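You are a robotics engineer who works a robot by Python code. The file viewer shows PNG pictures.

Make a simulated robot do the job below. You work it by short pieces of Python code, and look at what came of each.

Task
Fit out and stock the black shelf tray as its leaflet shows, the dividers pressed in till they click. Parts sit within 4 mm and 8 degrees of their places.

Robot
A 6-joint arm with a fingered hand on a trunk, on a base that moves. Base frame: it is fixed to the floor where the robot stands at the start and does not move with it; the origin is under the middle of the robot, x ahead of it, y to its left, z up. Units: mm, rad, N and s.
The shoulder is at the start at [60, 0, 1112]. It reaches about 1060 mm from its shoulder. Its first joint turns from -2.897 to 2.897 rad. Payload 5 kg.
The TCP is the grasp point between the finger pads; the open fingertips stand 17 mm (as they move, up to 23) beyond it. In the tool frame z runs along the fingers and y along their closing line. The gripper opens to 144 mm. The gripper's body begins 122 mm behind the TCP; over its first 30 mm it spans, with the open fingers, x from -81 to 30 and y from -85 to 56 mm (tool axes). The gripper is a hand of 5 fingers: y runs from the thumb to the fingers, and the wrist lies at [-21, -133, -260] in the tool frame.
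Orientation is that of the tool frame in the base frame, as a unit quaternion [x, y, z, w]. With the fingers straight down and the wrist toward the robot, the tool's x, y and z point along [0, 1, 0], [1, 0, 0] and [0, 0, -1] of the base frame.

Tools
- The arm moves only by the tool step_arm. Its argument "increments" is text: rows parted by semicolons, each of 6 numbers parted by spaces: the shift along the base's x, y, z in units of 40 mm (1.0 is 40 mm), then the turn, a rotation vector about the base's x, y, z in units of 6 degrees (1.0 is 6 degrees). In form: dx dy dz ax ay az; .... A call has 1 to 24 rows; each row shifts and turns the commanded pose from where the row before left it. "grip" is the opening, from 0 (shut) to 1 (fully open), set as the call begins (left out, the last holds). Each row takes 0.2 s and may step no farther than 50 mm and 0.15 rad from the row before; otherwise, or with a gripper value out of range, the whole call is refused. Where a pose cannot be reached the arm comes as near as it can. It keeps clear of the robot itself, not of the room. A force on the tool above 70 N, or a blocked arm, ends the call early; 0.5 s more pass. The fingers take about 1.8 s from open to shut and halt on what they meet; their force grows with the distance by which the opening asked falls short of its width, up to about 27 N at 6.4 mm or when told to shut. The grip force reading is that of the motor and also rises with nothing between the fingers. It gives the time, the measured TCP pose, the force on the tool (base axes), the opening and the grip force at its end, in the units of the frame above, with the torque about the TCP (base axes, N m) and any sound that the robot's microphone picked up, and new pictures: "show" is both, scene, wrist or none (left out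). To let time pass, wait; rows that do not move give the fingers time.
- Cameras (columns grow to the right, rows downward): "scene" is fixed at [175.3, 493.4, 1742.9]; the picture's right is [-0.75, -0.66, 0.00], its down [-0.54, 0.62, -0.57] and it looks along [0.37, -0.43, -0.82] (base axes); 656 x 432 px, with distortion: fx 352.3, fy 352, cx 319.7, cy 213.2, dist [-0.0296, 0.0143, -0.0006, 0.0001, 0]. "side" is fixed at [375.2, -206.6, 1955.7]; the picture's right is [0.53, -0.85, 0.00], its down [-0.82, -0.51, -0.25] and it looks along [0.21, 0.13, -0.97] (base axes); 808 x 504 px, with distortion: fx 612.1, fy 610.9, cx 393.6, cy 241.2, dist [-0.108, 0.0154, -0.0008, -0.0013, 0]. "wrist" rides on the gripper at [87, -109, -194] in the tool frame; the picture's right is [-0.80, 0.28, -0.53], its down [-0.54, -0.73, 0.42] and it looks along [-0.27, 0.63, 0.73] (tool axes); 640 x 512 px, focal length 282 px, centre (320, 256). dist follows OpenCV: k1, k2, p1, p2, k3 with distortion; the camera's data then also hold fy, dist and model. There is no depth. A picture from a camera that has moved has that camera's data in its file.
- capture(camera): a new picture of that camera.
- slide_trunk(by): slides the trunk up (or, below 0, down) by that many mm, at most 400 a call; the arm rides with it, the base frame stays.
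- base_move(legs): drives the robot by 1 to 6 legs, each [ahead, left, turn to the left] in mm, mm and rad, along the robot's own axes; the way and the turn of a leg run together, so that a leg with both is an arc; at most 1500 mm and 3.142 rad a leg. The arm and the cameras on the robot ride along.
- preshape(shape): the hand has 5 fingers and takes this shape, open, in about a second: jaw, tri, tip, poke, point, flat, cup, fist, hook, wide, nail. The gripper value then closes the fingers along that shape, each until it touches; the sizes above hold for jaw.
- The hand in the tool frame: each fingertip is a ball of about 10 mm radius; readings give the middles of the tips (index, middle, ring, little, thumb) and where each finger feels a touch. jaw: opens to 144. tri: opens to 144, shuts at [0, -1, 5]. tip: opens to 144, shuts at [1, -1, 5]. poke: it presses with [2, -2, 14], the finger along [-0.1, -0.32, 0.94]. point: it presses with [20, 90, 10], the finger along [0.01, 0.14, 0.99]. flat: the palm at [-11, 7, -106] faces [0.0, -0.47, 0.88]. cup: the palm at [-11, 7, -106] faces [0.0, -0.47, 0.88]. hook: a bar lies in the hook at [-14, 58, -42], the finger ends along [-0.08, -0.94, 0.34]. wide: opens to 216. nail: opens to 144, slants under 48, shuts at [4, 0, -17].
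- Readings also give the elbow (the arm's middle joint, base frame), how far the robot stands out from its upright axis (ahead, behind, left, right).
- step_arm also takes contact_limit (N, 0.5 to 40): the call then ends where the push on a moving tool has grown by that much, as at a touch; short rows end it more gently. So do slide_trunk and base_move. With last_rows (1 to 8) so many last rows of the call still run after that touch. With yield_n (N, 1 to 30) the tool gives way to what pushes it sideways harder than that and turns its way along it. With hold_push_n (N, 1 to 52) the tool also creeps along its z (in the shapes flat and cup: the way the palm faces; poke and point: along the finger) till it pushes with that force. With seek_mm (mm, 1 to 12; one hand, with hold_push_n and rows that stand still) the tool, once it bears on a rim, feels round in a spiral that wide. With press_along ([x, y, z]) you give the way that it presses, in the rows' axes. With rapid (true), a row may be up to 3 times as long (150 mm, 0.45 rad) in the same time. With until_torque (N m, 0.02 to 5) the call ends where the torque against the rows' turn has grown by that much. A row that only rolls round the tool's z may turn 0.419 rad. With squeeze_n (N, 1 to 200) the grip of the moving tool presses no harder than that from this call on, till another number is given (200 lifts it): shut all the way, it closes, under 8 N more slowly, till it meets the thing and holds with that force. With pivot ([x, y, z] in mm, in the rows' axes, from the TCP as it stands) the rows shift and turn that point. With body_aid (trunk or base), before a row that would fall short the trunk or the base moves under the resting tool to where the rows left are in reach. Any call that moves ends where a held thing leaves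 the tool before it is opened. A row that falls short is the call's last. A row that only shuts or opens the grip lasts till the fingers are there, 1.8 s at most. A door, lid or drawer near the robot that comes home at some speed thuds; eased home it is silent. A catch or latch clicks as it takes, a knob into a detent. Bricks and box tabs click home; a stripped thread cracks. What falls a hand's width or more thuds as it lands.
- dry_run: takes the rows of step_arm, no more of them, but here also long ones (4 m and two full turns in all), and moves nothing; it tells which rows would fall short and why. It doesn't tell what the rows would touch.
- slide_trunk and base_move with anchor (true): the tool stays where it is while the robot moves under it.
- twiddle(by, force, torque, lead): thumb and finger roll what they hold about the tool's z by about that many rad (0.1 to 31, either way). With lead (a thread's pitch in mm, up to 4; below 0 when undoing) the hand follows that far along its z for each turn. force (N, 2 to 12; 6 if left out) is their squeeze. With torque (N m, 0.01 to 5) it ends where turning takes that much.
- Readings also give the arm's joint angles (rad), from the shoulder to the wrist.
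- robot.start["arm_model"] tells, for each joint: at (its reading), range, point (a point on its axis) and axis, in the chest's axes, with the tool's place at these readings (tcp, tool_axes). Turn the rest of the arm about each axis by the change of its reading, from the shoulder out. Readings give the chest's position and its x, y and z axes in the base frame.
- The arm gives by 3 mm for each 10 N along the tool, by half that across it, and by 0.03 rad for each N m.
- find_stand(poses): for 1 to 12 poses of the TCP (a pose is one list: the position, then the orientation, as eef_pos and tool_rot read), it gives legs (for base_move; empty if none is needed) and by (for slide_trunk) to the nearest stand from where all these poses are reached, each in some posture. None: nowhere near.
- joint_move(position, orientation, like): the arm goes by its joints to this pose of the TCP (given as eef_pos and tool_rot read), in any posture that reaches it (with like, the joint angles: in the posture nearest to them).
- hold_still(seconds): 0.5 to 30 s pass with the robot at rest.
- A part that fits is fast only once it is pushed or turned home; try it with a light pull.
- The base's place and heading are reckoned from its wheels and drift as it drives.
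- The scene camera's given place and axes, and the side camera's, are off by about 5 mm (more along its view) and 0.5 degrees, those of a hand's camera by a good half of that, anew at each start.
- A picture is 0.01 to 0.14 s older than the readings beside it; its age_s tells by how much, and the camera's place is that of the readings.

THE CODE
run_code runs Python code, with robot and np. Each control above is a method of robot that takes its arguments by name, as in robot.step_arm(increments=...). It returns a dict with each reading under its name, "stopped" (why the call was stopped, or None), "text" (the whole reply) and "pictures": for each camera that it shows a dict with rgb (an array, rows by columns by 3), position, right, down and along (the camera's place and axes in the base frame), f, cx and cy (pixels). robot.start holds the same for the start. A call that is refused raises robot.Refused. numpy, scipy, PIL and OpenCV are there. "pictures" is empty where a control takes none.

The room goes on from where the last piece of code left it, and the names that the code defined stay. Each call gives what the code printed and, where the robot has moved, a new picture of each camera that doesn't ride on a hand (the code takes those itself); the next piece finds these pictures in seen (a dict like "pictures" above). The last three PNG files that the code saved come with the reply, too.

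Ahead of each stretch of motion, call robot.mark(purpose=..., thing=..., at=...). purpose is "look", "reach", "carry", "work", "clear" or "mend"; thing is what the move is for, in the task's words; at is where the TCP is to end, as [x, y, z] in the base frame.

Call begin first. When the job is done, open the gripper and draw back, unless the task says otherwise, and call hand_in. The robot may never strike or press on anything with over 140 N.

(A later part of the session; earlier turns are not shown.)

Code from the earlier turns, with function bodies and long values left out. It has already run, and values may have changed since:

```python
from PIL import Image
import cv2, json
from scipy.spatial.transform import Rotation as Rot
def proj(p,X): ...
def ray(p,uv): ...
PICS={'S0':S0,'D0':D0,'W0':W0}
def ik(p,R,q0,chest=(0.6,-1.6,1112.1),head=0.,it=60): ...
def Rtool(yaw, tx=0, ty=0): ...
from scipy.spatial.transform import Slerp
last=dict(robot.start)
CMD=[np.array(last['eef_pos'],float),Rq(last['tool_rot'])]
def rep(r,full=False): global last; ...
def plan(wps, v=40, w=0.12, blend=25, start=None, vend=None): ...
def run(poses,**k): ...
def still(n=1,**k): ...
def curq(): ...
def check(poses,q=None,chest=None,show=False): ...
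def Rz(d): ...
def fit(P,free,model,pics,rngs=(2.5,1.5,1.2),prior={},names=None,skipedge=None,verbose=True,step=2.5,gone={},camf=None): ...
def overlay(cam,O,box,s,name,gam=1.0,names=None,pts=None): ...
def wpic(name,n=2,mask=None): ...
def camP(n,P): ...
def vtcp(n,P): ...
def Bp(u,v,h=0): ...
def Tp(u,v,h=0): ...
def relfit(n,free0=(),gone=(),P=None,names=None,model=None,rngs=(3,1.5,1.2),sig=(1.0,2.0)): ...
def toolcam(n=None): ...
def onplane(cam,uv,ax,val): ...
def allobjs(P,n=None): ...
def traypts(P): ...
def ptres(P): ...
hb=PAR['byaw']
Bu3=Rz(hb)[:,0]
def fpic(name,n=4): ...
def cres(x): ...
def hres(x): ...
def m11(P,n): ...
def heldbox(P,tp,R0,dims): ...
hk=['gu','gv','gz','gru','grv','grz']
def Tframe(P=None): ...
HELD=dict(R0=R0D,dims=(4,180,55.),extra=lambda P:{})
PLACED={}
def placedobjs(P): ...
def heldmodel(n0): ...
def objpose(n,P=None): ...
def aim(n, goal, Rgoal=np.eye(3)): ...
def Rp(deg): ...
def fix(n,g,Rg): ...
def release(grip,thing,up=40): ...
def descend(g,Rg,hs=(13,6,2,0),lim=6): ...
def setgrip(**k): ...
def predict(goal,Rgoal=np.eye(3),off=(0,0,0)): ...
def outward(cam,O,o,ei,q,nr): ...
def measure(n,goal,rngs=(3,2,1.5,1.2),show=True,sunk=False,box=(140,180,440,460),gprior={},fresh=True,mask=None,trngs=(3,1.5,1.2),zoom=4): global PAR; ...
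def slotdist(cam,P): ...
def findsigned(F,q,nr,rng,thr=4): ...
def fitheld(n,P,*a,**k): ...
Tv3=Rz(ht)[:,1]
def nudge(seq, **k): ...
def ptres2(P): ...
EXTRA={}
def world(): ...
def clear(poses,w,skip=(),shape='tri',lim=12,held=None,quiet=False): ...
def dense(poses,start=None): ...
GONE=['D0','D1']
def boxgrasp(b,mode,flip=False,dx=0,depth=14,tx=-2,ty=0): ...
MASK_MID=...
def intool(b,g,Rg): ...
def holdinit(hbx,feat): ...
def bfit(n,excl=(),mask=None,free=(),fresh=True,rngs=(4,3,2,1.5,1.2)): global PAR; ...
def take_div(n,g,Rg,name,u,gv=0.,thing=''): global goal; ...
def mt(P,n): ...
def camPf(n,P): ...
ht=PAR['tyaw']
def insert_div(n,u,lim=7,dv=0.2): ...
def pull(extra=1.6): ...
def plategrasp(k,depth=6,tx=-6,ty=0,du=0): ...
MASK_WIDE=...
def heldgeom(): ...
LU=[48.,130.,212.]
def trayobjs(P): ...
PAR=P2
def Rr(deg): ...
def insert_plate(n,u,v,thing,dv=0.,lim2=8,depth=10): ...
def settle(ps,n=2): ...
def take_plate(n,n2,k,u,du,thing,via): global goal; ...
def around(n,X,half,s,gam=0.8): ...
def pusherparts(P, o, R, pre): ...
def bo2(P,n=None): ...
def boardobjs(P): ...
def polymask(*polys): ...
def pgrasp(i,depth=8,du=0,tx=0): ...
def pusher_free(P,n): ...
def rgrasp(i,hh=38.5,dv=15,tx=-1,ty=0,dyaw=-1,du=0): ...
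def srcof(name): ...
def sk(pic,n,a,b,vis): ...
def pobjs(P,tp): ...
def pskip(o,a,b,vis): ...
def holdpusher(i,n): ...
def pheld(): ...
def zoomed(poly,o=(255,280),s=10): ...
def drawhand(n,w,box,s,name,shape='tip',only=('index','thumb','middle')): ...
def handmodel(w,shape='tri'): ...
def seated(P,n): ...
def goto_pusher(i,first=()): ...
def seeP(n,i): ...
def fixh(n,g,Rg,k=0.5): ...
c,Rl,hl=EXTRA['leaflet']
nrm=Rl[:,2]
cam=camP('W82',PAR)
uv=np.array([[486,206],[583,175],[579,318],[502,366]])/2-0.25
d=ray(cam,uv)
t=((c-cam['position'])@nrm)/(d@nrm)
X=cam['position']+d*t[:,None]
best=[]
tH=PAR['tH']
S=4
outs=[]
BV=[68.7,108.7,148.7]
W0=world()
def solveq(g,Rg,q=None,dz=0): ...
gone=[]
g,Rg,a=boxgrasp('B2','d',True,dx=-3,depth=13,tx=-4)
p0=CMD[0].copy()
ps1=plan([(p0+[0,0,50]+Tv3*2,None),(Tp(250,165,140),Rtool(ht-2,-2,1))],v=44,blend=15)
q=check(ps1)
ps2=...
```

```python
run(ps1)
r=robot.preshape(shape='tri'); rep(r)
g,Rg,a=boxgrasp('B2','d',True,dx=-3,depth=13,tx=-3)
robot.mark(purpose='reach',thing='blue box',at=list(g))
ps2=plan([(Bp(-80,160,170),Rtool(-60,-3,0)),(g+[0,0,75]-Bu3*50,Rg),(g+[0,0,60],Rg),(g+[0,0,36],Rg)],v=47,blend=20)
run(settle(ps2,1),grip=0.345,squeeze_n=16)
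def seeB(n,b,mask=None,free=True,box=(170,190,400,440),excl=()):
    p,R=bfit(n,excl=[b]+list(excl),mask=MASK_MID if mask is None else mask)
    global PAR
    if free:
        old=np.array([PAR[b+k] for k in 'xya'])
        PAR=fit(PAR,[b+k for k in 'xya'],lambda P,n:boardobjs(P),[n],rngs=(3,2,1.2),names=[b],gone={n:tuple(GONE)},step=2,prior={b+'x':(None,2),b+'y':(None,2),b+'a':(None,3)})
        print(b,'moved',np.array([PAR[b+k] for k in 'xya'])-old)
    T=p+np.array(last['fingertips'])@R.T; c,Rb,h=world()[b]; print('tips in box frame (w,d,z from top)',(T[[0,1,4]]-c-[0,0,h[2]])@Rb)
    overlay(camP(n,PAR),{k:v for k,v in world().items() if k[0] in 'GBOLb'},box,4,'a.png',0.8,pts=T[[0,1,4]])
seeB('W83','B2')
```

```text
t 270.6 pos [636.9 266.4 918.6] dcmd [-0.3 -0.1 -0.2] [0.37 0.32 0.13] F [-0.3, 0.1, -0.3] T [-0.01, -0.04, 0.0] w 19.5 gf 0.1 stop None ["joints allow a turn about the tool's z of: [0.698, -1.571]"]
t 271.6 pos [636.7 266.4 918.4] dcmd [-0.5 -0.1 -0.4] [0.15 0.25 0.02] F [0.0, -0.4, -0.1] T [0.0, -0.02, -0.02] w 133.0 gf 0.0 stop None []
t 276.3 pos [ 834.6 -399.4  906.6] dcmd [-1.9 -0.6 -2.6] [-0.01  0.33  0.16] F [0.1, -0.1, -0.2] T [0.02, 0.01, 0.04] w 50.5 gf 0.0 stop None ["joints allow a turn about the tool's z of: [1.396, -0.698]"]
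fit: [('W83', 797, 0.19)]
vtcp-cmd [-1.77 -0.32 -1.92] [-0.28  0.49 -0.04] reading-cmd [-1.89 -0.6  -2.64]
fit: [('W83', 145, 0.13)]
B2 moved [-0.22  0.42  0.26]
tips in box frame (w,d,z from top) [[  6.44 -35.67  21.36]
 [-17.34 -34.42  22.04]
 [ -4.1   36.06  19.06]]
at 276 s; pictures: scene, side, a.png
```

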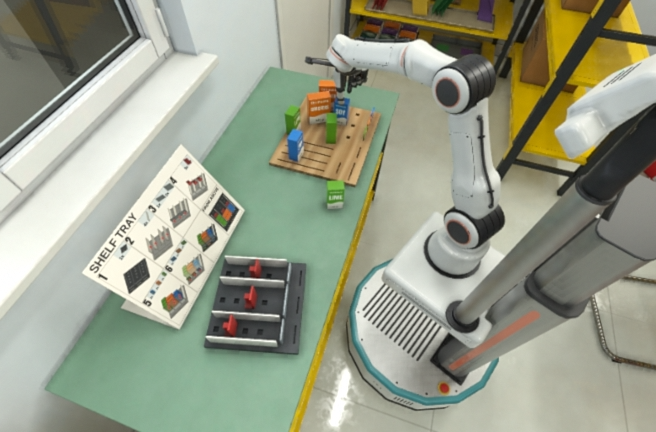

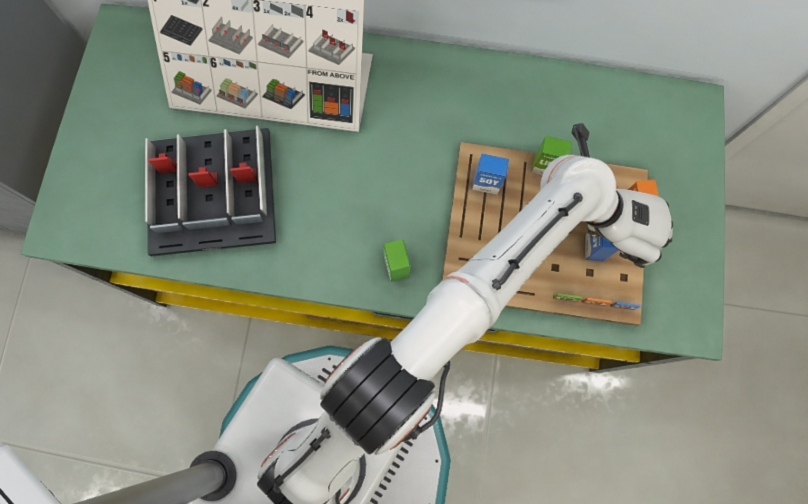

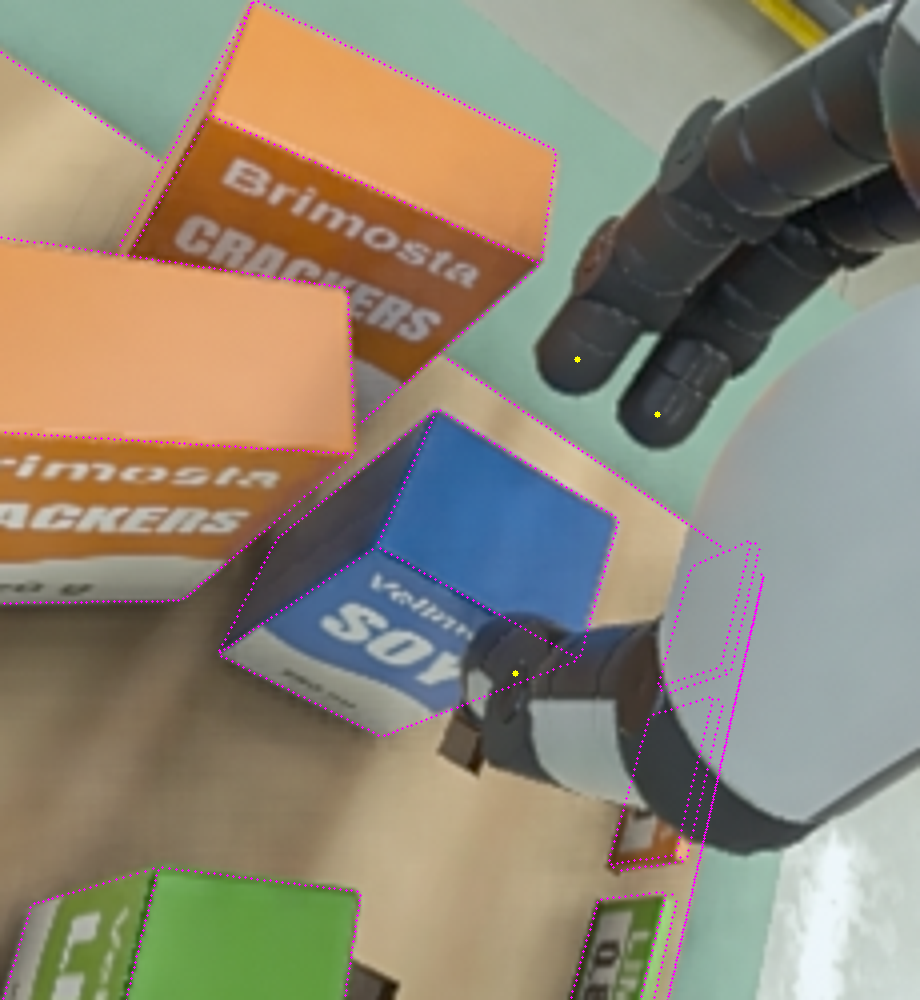

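```python
BCOL={'G':'green','B':'blue','O':'orange'}
def grab_box(b,n,n2,g,Rg,mode,hs=(24,13,5,0),sq=16,mask=None):
    g1,R1=fixh(n,g,Rg); descend(g1,R1,hs=hs,lim=4)
    r=still(1,grip=0.0,squeeze_n=sq); assert r['grip_force']>sq*0.7 and not r['stopped']; print(r['fingertips'])
    p,R=bfit(n2,excl=[b],mask=MASK_MID if mask is None else mask)
    c,Rb,h=intool(b,p,R)
    want=np.array([0,1,0.]); ax=Rb[:,1] if mode=='d' else Rb[:,0]
    if ax@want<0: Rb=Rb@Rz(180)
    holdinit((c,Rb,h),BCOL[b[0]]); print('grip',[round(float(PAR[k]),1) for k in hk])
    if b in EXTRA: EXTRA.pop(b)
    if b not in GONE: GONE.append(b)
def carry_plan(goal,vias,lift=40,over=40):
    hp_,hR=predict(goal,off=(0,-0.5,-0.5)); p0=CMD[0].copy(); s=(p0+[0,0,6],CMD[1])
    ps=[s]+plan([(p0+[0,0,lift],None)]+vias(hR)+[(hp_+[0,0,over],hR),(hp_,hR)],v=46,w=0.13,blend=20,start=s)
    check(ps); c=clear(dense(ps)[3:],last['gripper_width'],held=heldgeom(),lim=20); return ps,c,hp_
g,Rg,a=boxgrasp('B2','d',True,dx=-3,depth=13,tx=-3)
grab_box('B2','W83','W84',g,Rg,'d')
goal=(LU[2]+1,BV[0],54.)
ps,c,hp_=carry_plan(goal,lambda hR:[(Bp(255,85,205),Rtool(-58,-3,0)),(Bp(60,85,220),Rtool(-25,-3,0)),(Bp(-130,150,215),Rtool(15,-3,0))],lift=45,over=35)
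O={k:v for k,v in world().items() if k[0] in 'GBOLb'}; O['held']=heldbox(PAR,vtcp('W84',PAR),HELD['R0'],HELD['dims'])
overlay(camP('W84',PAR),O,(200,220,400,420),5,'a.png',0.8)
```

```text
t 278.1 pos [ 837.1 -398.6  872.3] dcmd [-0.1 -0.4 -1.9] [0.32 0.15 0.47] F [-0.2, 0.6, -0.1] T [-0.01, 0.05, -0.02] w 50.5 gf 0.1 stop None ["joints allow a turn about the tool's z of: [1.396, -0.524]"]
t 279.4 pos [ 837.  -398.7  872.3] dcmd [-0.2 -0.5 -1.9] [0.32 0.15 0.47] F [1.4, -0.2, -0.4] T [-0.03, 0.01, 0.03] w 36.2 gf 16.5 stop None ['mean force: [0.25, -0.17, 0.01]', 'touch: [[12.3, 17.4, 5.0], [-12.6, 18.8, 4.9], -, -, [-0.1, -19.8, 4.4]]', "joints allow a turn about the tool's z of: [1.396, -0.524]"]
[[12.1, 26.2, 5.3], [-11.6, 25.4, 4.6], [-35.6, -9.8, -80.8], [-50.7, -11.3, -89.4], [0.3, -29.2, 3.9]]
fit: [('W84', 823, 0.2)]
vtcp-cmd [-0.71 -0.23 -2.52] [-0.22  0.33  0.15] reading-cmd [-0.16 -0.47 -1.9 ]
grip [-2.9, -0.2, 9.9, 0.0, 0.0, 0.0]
22 rows; max err 0.0 max dq [0.1  0.12 0.1  0.09 0.06 0.13] min|q5| 0.51 end [-0.87 -0.16  2.19 -0.45  0.51  0.32]
clearance {'board': (8.3, 'held', 0), 'G3': (14.2, 'held', 22), 'O1': (14.7, 'held', 0), 'O2': (12.2, 'index1', 0), 'pd2': (10.5, 'held', 84), 'pd3': (10.0, 'held', 84), 'pf2': (15.7, 'held', 84)}
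at 279 s; pictures: scene, side, a.png
```

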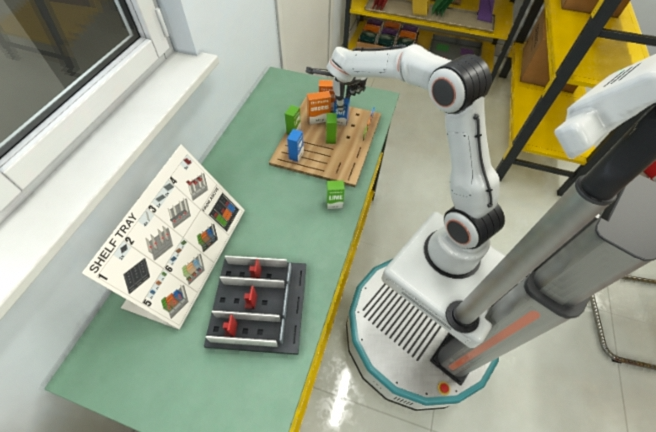

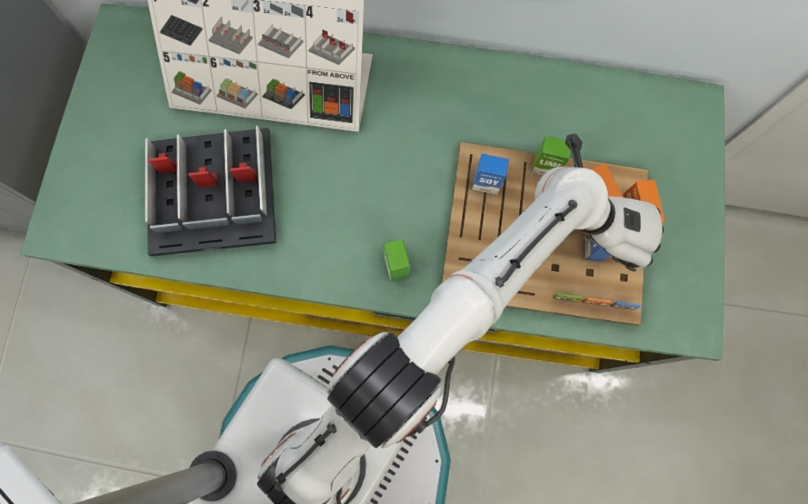

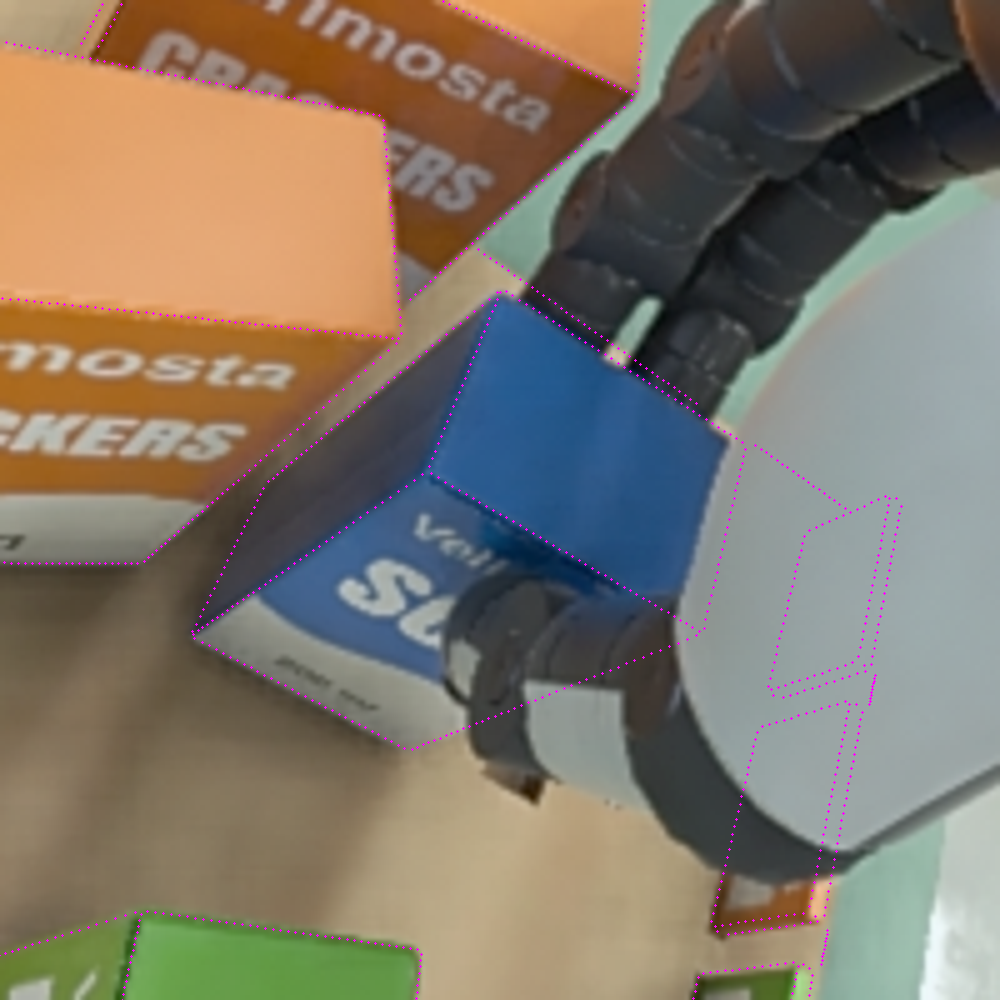

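```python
robot.mark(purpose='carry',thing='blue box',at=list(hp_-[0,0,54]))
r=run(settle(ps,1))
GPB=dict(gu=(None,1),gv=(None,1),gz=(None,0.3),gru=(None,2),grv=(None,2),grz=(None,2))
MASK_BD=polymask([(300,278),(312,245),(350,210),(392,175),(450,170),(640,255),(640,512),(600,512),(480,410),(455,355),(375,405),(335,400),(292,372),(285,345),(296,331),(332,335),(342,305),(322,290)])
measure('W85',goal,mask=MASK_BD,gprior=GPB,box=(140,200,400,440),zoom=4,rngs=(3,2,1.5,1.2))
```

```text
t 285.1 pos [539.  237.2 926.2] dcmd [-1.3  1.9 -2.1] [-0.38  0.09 -0.18] F [0.8, 0.1, -3.1] T [0.01, -0.01, -0.02] w 34.0 gf 15.8 stop None ['touch: [[11.6, 18.3, 5.0], [-12.2, 18.6, 5.5], -, -, [-0.1, -19.7, 3.6]]', "joints allow a turn about the tool's z of: [3.665, 0.0]"]
fit: [('W85', 599, 0.09)]
held (200, 0.21, 0.75) grip [-3.38, -0.81, 9.75, 0.1, 0.18, 0.07] | bottom off [-1.28 -0.75 53.31] rot [-0.13 -0.26 -0.01] | vtcp-cmd [-0.68  0.47 -1.07]
at 285 s; pictures: scene, side, a.png
```

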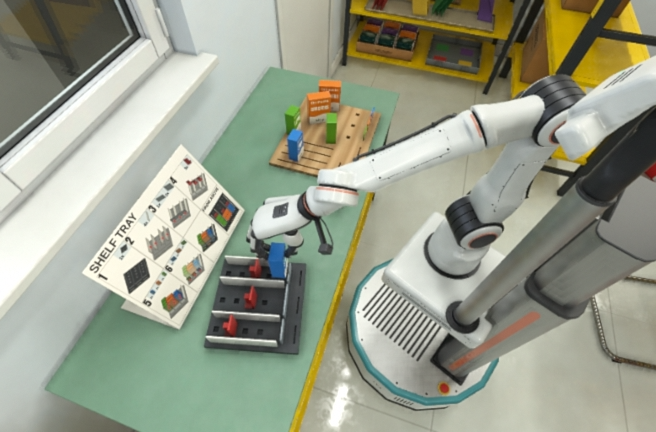

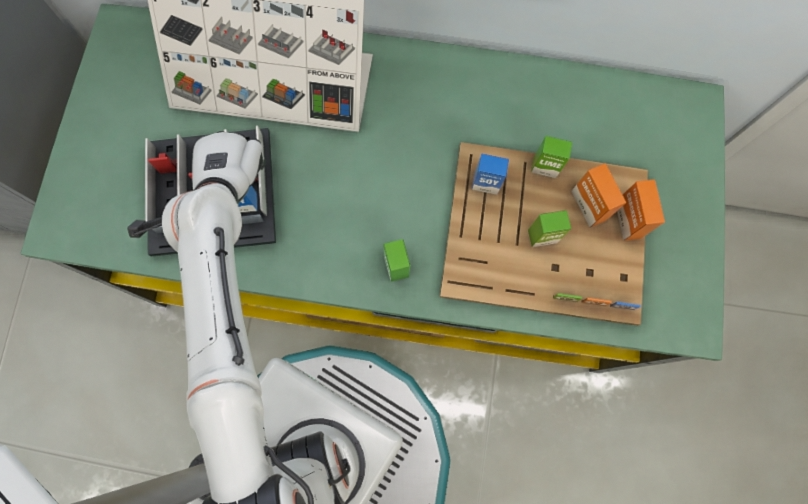

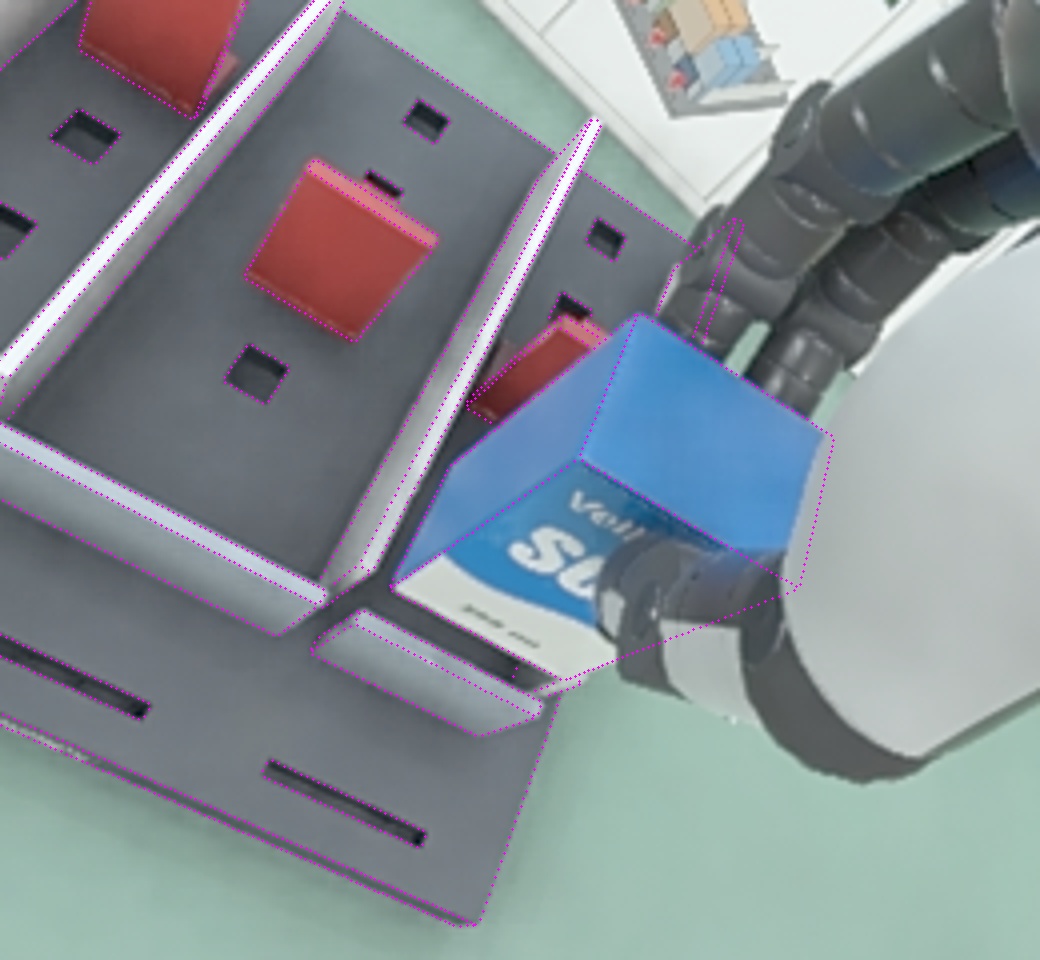

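```python
def set_box(n,n2,n3,u,v,name,mask,hs=(46,38,26,14,6,4),box=(200,230,380,410)):
    r=run([aim(n,(u,v+(0.8 if h>30 else 0),h)) for h in hs],contact_limit=3)
    assert not r['stopped']
    b,R=measure(n2,(u,v,0),mask=mask,gprior=dict(GPB,gu=(None,0.4),gv=(None,0.4),gru=(None,0.7),grv=(None,0.7)),show=False,rngs=(2,1.5,1.2))
    r=run([aim(n2,(u,v,h)) for h in (2.2,0.7,-0.5,-1.8,-3)],contact_limit=3)
    b,R=measure(n3,(u,v,0),mask=mask,gprior=dict(GPB,gu=(None,0.4),gv=(None,0.4),gru=(None,0.7),grv=(None,0.7)),box=box,zoom=5,rngs=(2,1.5,1.2),sunk=True)
    PLACED[name]=(b[0],b[1],*HELD['dims'])
    return b
set_box('W85','W86','W87',LU[2]+1,BV[0],'bR1',MASK_BD)
```

```text
t 287.5 pos [542.1 236.1 876.8] dcmd [ 0.3  1.8 -2.2] [-0.1  -0.12 -0.08] F [-0.2, -0.3, -1.7] T [0.02, 0.0, 0.01] w 34.0 gf 15.9 stop None ['touch: [[12.3, 17.7, 4.8], [-12.6, 18.3, 4.8], -, -, [-0.5, -20.0, 3.9]]', "joints allow a turn about the tool's z of: [0.0, 0.0]"]
fit: [('W86', 633, 0.11)]
held (164, 0.16, 0.67) grip [-3.62, -0.82, 9.73, 0.09, 0.06, -0.23] | bottom off [0.15 1.57 3.39] rot [ 0.31  0.08 -0.31] | vtcp-cmd [ 0.46  0.73 -1.66]
t 289.3 pos [542.  233.7 873.2] dcmd [ 1.2 -0.2  0.6] [-0.27  0.13  0.02] F [0.4, 0.5, -0.4] T [-0.02, 0.02, 0.0] w 34.1 gf 16.2 stop stopped in row 5: the force on the tool changed by as much as was asked; the commanded pose now lies on the row's line, as far along as the tool got ['touch: [[11.5, 18.7, 5.1], [-12.9, 18.0, 4.9], -, -, [-0.1, -19.8, 4.4]]', "joints allow a turn about the tool's z of: [0.0, 0.0]", "stopped in row 5: the force on the tool changed by as much as was asked; the commanded pose now lies on the row's line, as far along as the tool got"]
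fit: [('W87', 634, 0.1)]
held (148, 0.13, 0.78) grip [-3.54, -0.75, 9.83, 0.2, 0.06, -0.09] | bottom off [ 0.96 -0.43  0.41] rot [-0.12  0.05  0.33] | vtcp-cmd [-0.41 -0.01  1.05]
at 289 s; pictures: scene, side, a.png
```

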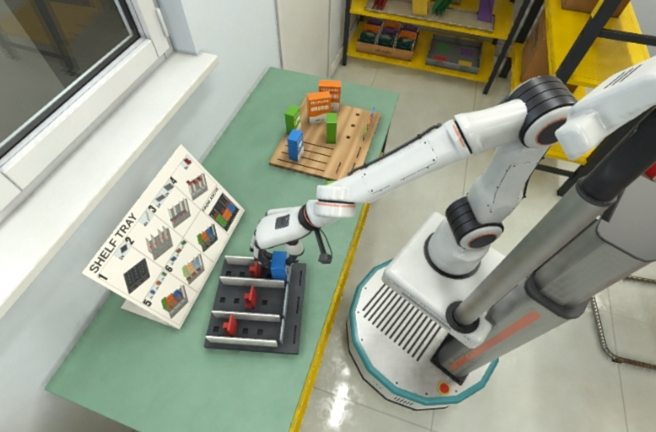

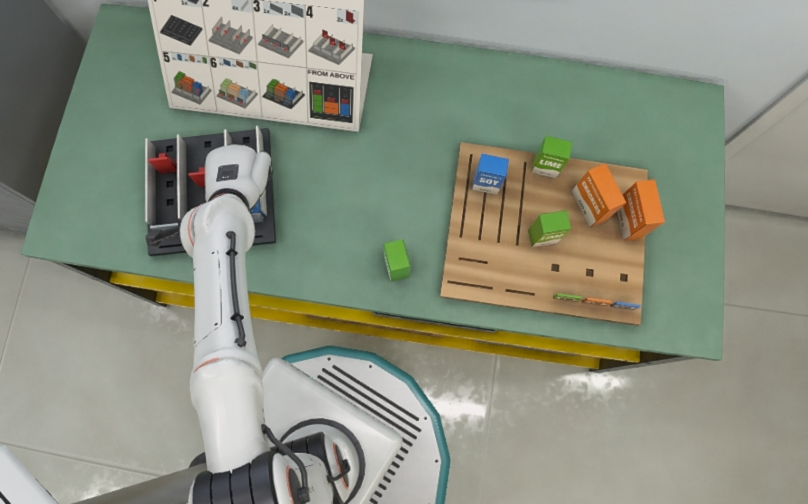

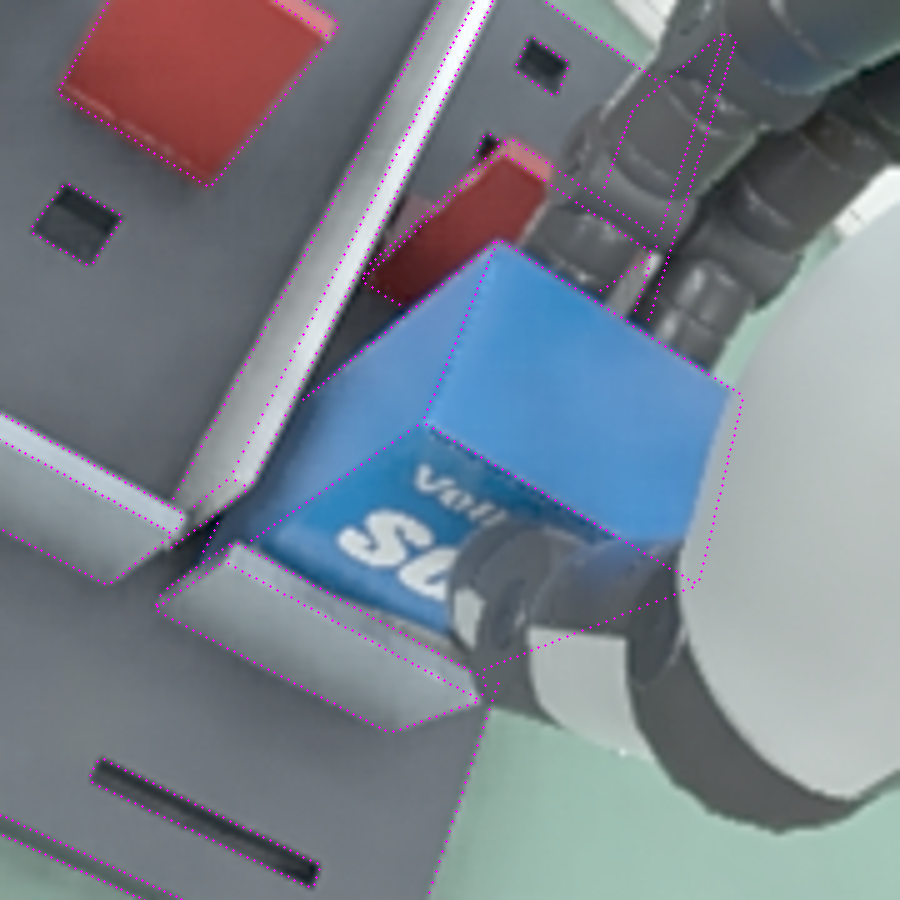

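```python
release(0.47,'blue box',up=45)
def reach_box(b,mode,flip,vias,w,up=48,dx=0,depth=13,tx=-2,hover=36,n=None):
    g,Rg,a=boxgrasp(b,mode,flip,dx=dx,depth=depth,tx=tx); p0=CMD[0].copy()
    ps=plan([(p0+[0,0,up],None)]+vias+[(g+[0,0,hover+22],Rg),(g+[0,0,hover],Rg)],v=47,w=0.13,blend=16)
    check(ps); D=dense(ps); c=min(clear(D[:14],last['gripper_width'],lim=12),clear(D[14:],w,lim=20)); return ps,g,Rg,c
ps,g,Rg,c=reach_box('B1','w',False,[(Bp(-150,170,165),Rtool(-10,-2,0))],67)
assert c>6
robot.mark(purpose='reach',thing='blue box',at=list(g))
run(settle(ps,1))
seeB('W88','B1',mask=MASK_WIDE)
```

```text
t 291.0 pos [541.5 233.8 873.3] dcmd [-0.5  0.1  0.1] [0. 0. 0.] F [0.3, 0.8, -0.1] T [-0.01, 0.0, 0.0] w 67.6 gf 0.1 stop None ['mean force: [0.09, 0.12, 0.16]', "joints allow a turn about the tool's z of: [0.0, 0.0]"]
18 rows; max err 0.0 max dq [0.06 0.08 0.11 0.09 0.1  0.11] min|q5| 0.36 end [-0.23  0.45  1.48 -1.14  1.45  1.3 ]
clearance {}
clearance {'B1': (16.9, 'thumb0', 57)}
t 295.1 pos [ 837.8 -141.5  908.1] dcmd [-2.4  1.8 -1.1] [-0.07 -0.12  0.24] F [-1.3, 0.0, -0.1] T [-0.01, 0.0, 0.0] w 67.7 gf 0.0 stop None ["joints allow a turn about the tool's z of: [1.047, -1.047]"]
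fit: [('W88', 395, 0.18)]
vtcp-cmd [-2.05  0.42 -0.28] [-0.1  -0.08  0.21] reading-cmd [-2.42  1.8  -1.14]
fit: [('W88', 148, 0.31)]
B1 moved [ 3.18  0.43 -1.04]
tips in box frame (w,d,z from top) [[ 41.17   8.    23.02]
 [ 42.19 -15.79  23.02]
 [-46.28  -5.42  21.97]]
at 295 s; pictures: scene, side, a.png
```

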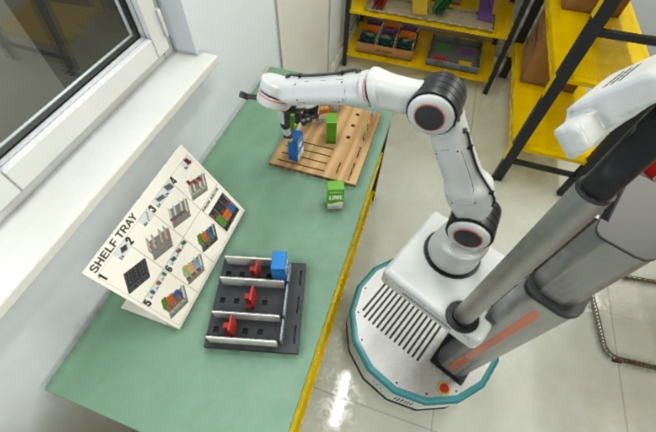

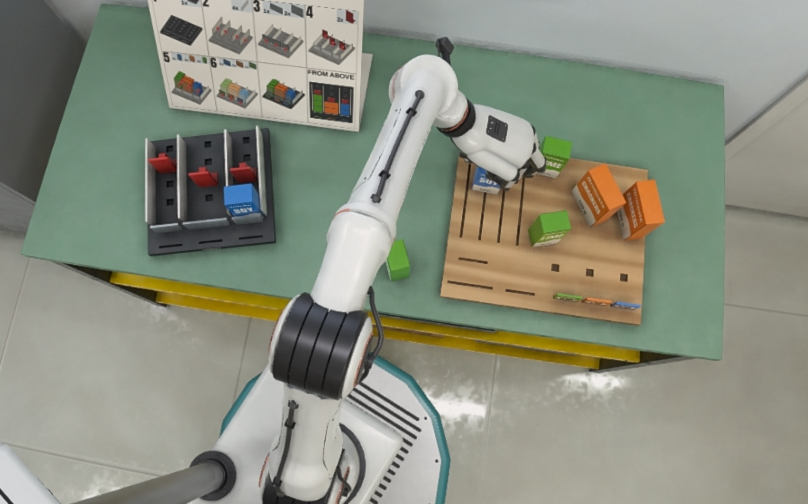

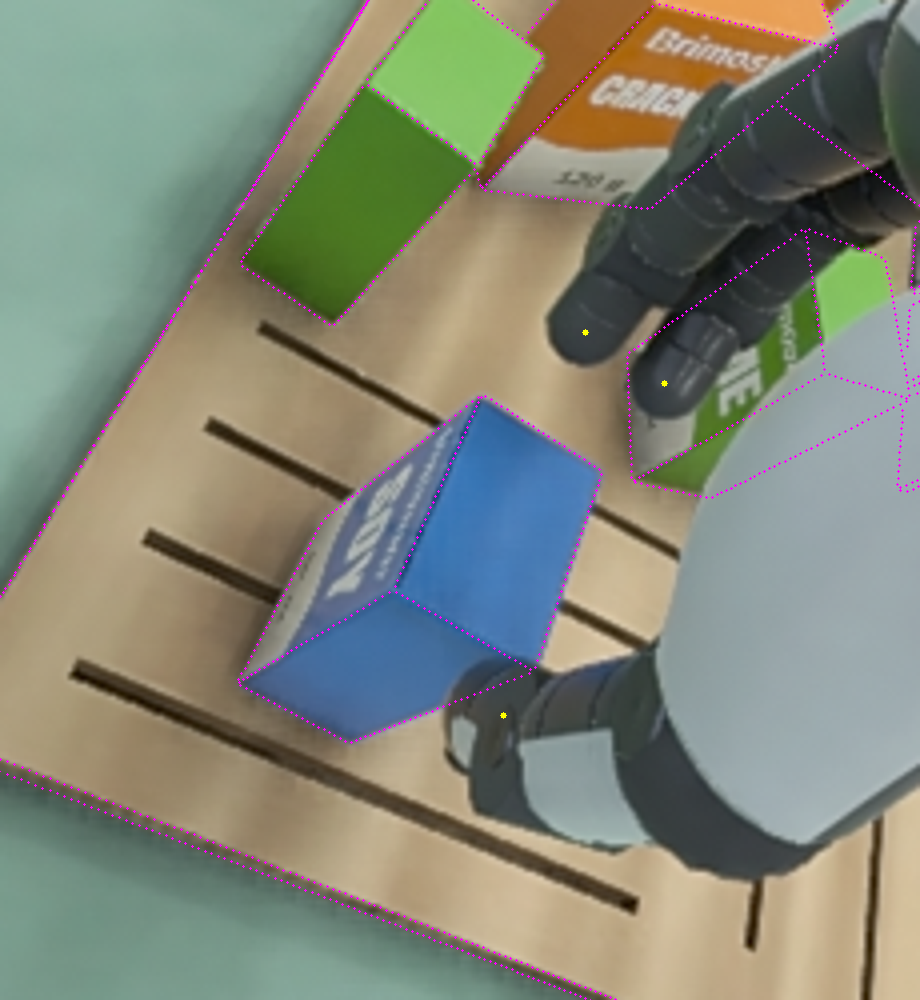

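```python
g,Rg,a=boxgrasp('B1','w',False,dx=0.5,depth=13,tx=-2)
grab_box('B1','W88','W89',g,Rg,'w',mask=MASK_WIDE)
_pr=predict
def predict(goal,Rgoal=np.eye(3),off=(0,0,0)): return _pr(goal,Rgoal,off)
goal=(LU[2]+1,BV[1]+2.5,112.)
ps,c,hp_=carry_plan(goal,lambda hR:[(Bp(-60,205,205),Rtool(-62,-2,0))],lift=50,over=14)
O={k:v for k,v in world().items() if k[0] in 'GBOLb'}; O['held']=heldbox(PAR,vtcp('W89',PAR),HELD['R0'],HELD['dims'])
overlay(camP('W89',PAR),O,(200,220,400,420),5,'a.png',0.8)
goal2=(LU[2]+40,BV[1]+2.5,80.)
for h in (80,60,40,20,0): clear(predict((LU[2]+1,BV[1],h)),53,held=heldgeom(),lim=12)
```

```text
t 297.1 pos [ 843.6 -142.9  872.8] dcmd [-1.3  0.  -0.6] [-0.3  -0.13  0.33] F [-0.6, 0.1, 0.5] T [0.01, 0.01, -0.01] w 67.7 gf 0.0 stop None ["joints allow a turn about the tool's z of: [1.222, -1.047]"]
t 298.4 pos [ 843.5 -142.8  872.8] dcmd [-1.4  0.1 -0.6] [-0.3  -0.13  0.33] F [0.4, 0.3, 0.0] T [0.01, 0.01, 0.01] w 49.7 gf 15.5 stop None ['mean force: [-0.09, -0.19, 0.17]', 'touch: [[12.1, 25.7, 4.5], [-12.1, 26.1, 5.6], -, -, [0.4, -28.2, 3.8]]', "joints allow a turn about the tool's z of: [1.222, -1.047]"]
[[11.6, 33.9, 7.1], [-12.3, 34.1, 6.4], [-34.8, -9.7, -81.8], [-50.5, -12.0, -91.4], [-0.3, -36.9, 4.6]]
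fit: [('W89', 468, 0.2)]
vtcp-cmd [-0.47 -0.19  0.24] [-0.24 -0.08  0.29] reading-cmd [-1.4   0.12 -0.58]
grip [-0.7, -0.9, 7.9, 0.0, 0.0, 0.0]
15 rows; max err 0.0 max dq [0.09 0.08 0.07 0.03 0.07 0.05] min|q5| 1.40 end [-1.09  0.39  1.38 -1.31  2.07  1.33]
clearance {'board': (5.6, 'held', 0), 'bR1': (10.2, 'held', 56)}
clearance {'bR1': (4.0, 'held', 0)}
clearance {'pp2': (6.0, 'held', 0), 'bR1': (4.0, 'held', 0)}
clearance {'pd2': (5.5, 'held', 0), 'pd3': (3.5, 'held', 0), 'pp2': (6.0, 'held', 0), 'pr2': (10.3, 'held', 0), 'bR1': (4.0, 'held', 0)}
clearance {'pd2': (5.5, 'held', 0), 'pd3': (3.5, 'held', 0), 'pp2': (6.0, 'held', 0), 'pr2': (10.3, 'held', 0), 'bR1': (4.0, 'held', 0)}
clearance {'tray': (-0.0, 'held', 0), 'pd2': (5.5, 'held', 0), 'pd3': (3.5, 'held', 0), 'pp2': (6.0, 'held', 0), 'pr2': (10.3, 'held', 0), 'bR1': (4.0, 'held', 0)}
at 298 s; pictures: scene, side, a.png
```

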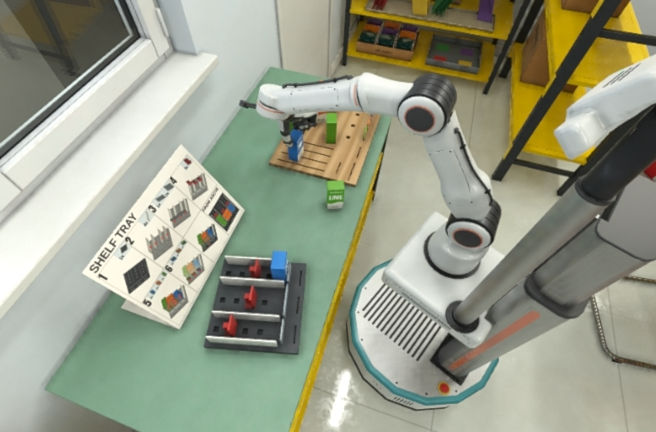

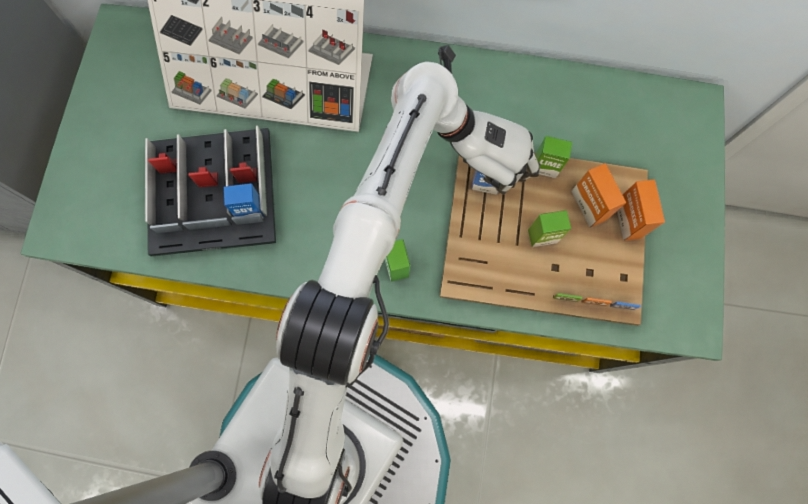

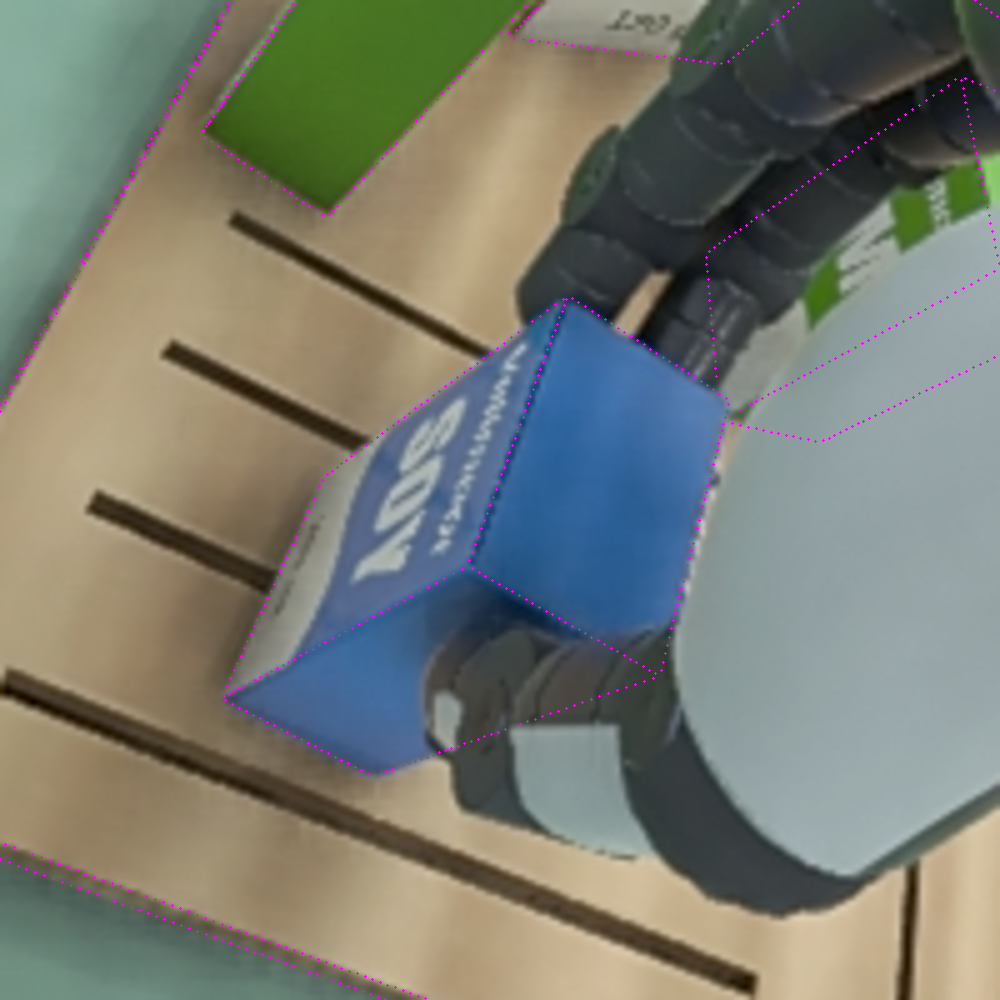

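```python
goal=(LU[2]+1,BV[1]+7,80.)
ps,c,hp_=carry_plan(goal,lambda hR:[(Bp(-60,205,205),Rtool(-62,-2,0))],lift=50,over=42)
robot.mark(purpose='carry',thing='blue box',at=list(predict((LU[2]+1,BV[1],0))[0]))
r=run(settle(ps,1))
MASK_BW=polymask([(299,272),(312,240),(350,200),(392,175),(450,170),(640,255),(640,512),(600,512),(480,410),(455,355),(380,410),(335,410),(290,385),(280,355),(292,340),(332,342),(342,302),(316,280)])
measure('W90',(LU[2]+1,BV[1],0),mask=MASK_BW,gprior=GPB,box=(140,200,400,460),zoom=4,rngs=(3,2,1.5,1.2))
```

```text
16 rows; max err 0.0 max dq [0.08 0.08 0.08 0.03 0.07 0.06] min|q5| 1.40 end [-1.09  0.41  1.42 -1.27  1.99  1.41]
clearance {'board': (5.6, 'held', 0), 'pp2': (11.1, 'held', 60), 'bR1': (11.0, 'held', 55)}
t 302.1 pos [572.8 269.7 956.4] dcmd [-3.9  3.5  0.1] [-0.3  -0.27 -0.15] F [0.8, 0.9, -2.7] T [-0.03, 0.03, -0.01] w 47.3 gf 15.5 stop None ['touch: [[12.4, 25.3, 4.3], [-12.5, 25.0, 5.5], -, -, [-0.2, -29.1, 5.6]]', "joints allow a turn about the tool's z of: [0.698, -3.665]"]
fit: [('W90', 402, 0.12)]
held (203, 0.2, 0.71) grip [-1.98, -1.48, 8.1, 1.69, -0.19, -0.06] | bottom off [-4.34  8.06 79.96] rot [ 1.55 -0.56 -0.2 ] | vtcp-cmd [-3.41  1.94 -0.76]
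at 302 s; pictures: scene, side, a.png
```

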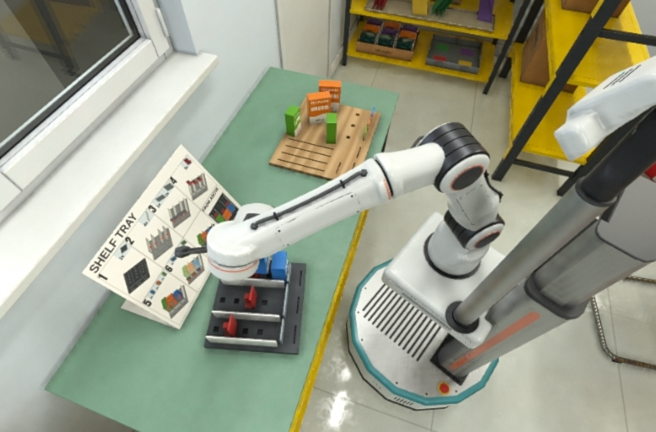

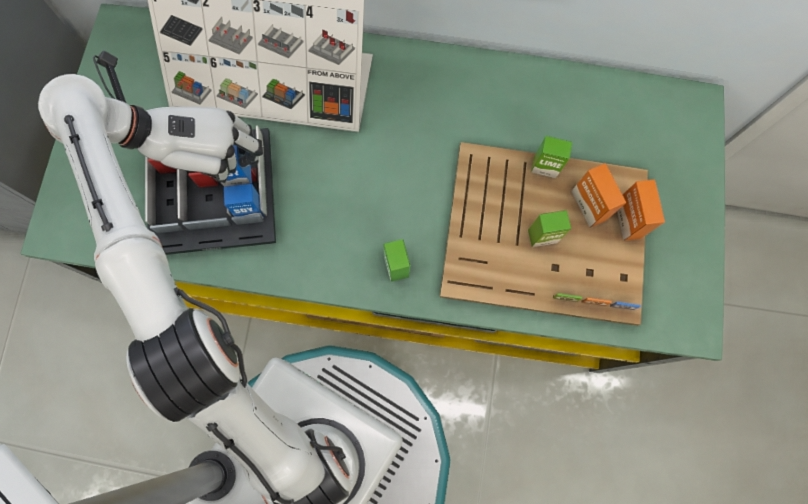

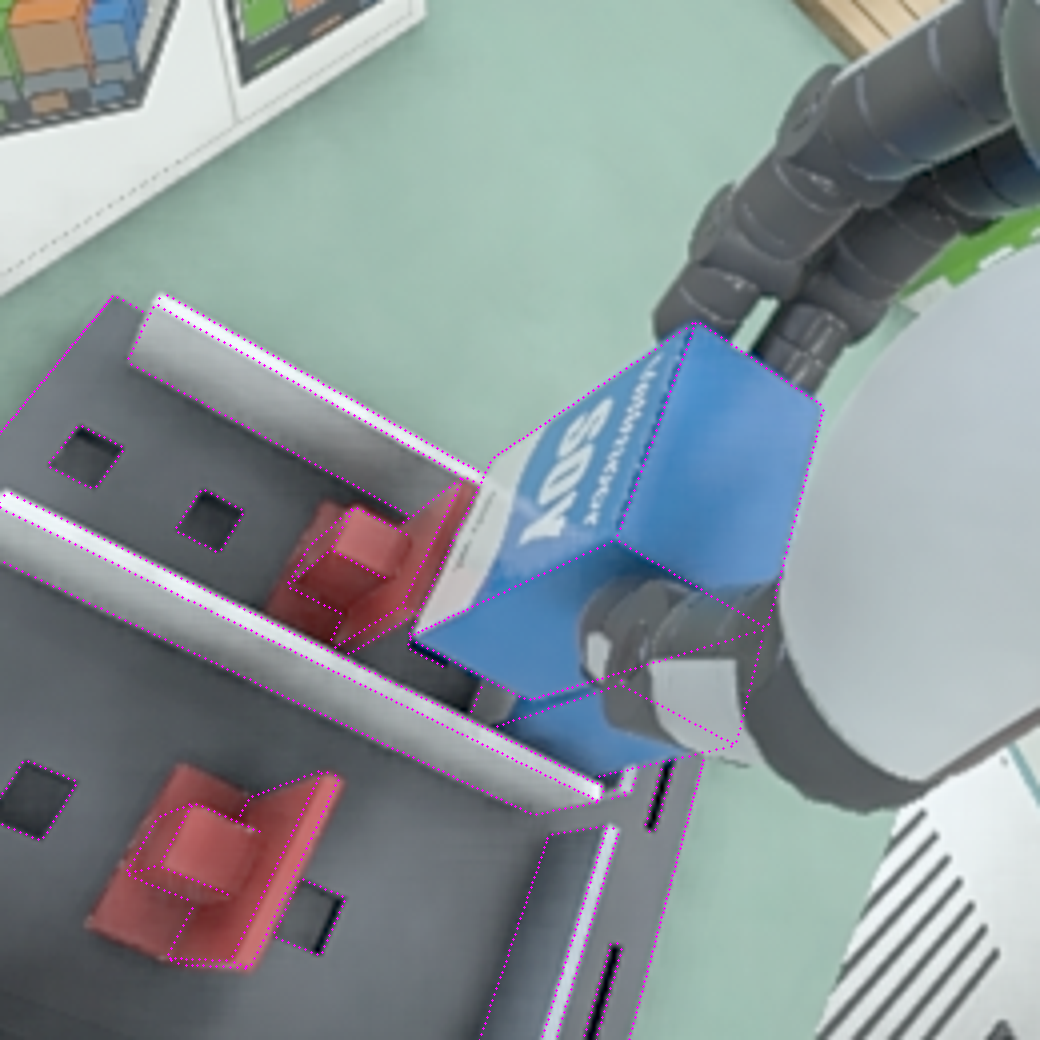

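```python
def aimh(n,goal,k=0.7):
    p,R=aim(n,goal); e=vtcp(n,PAR)[0]-CMD[0]; return p+(1-k)*e,R
u,v=LU[2]+0.8,BV[1]
r=run([aimh('W90',(u,v+dv,h)) for dv,h in ((3,78),(1.2,73),(1,62),(1,52),(1,50))],contact_limit=3); assert not r['stopped']
b,R=measure('W91',(u,v,0),mask=MASK_BW,gprior=dict(GPB,gu=(None,0.4),gv=(None,0.4),gru=(None,0.7),grv=(None,0.7)),show=False,rngs=(2,1.5,1.2))
assert abs(b[0]-u)<3.5 and abs(b[1]-v)<3.5
set_box('W91','W92','W93',u,v,'bR2',MASK_BW,hs=(44,34,24,14,6,4))
```

```text
t 303.9 pos [573.5 263.4 925.3] dcmd [-1.8  3.4 -0.8] [0.01 0.16 0.24] F [0.6, 0.2, -2.6] T [-0.01, -0.05, 0.0] w 47.3 gf 15.7 stop None ['touch: [[12.4, 25.2, 4.5], [-13.0, 24.9, 5.3], -, -, [0.2, -28.6, 4.1]]', "joints allow a turn about the tool's z of: [0.873, -1.571]"]
fit: [('W91', 386, 0.14)]
held (173, 0.19, 0.72) grip [-2.07, -0.72, 8.08, 0.26, -0.45, -0.26] | bottom off [-0.21 -0.3  49.36] rot [-1.53  0.08  0.13] | vtcp-cmd [-1.82  1.83 -1.18]
t 306.2 pos [572.4 259.8 880.9] dcmd [-1.1  1.2  0.1] [-0.24 -0.07 -0.23] F [0.5, 0.1, -2.2] T [0.02, -0.01, -0.01] w 47.3 gf 15.6 stop None ['touch: [[11.9, 25.2, 4.5], [-13.4, 25.3, 5.2], -, -, [-0.3, -28.6, 4.7]]', "joints allow a turn about the tool's z of: [2.094, -1.571]"]
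fit: [('W92', 418, 0.13)]
held (124, 0.18, 0.77) grip [-2.12, -0.64, 8.17, -0.04, -0.72, -0.06] | bottom off [ 2.78 -1.27  5.07] rot [-0.36 -0.67 -0.16] | vtcp-cmd [-1.36  0.08 -0.2 ]
t 307.7 pos [571.2 261.9 876.5] dcmd [-1.8  1.6  3.8] [-0.34 -0.33  0.34] F [-1.2, 0.0, -2.7] T [-0.03, 0.0, 0.03] w 47.5 gf 15.9 stop stopped in row 5: the force on the tool changed by as much as was asked; the commanded pose now lies on the row's line, as far along as the tool got ['touch: [[12.7, 25.3, 4.8], [-13.5, 24.5, 5.4], -, -, [0.4, -29.4, 3.3]]', "joints allow a turn about the tool's z of: [2.094, -1.571]", "stopped in row 5: the force on the tool changed by as much as was asked; the commanded pose now lies on the row's line, as far along as the tool got"]
fit: [('W93', 423, 0.13)]
held (104, 0.14, 0.88) grip [-2.14, -0.61, 8.2, -0.95, -1.07, 0.17] | bottom off [-0.41 -0.64  0.53] rot [-0.8  -0.31  0.63] | vtcp-cmd [ 0.53 -0.25 -0.53]
at 308 s; pictures: scene, side, a.png
```

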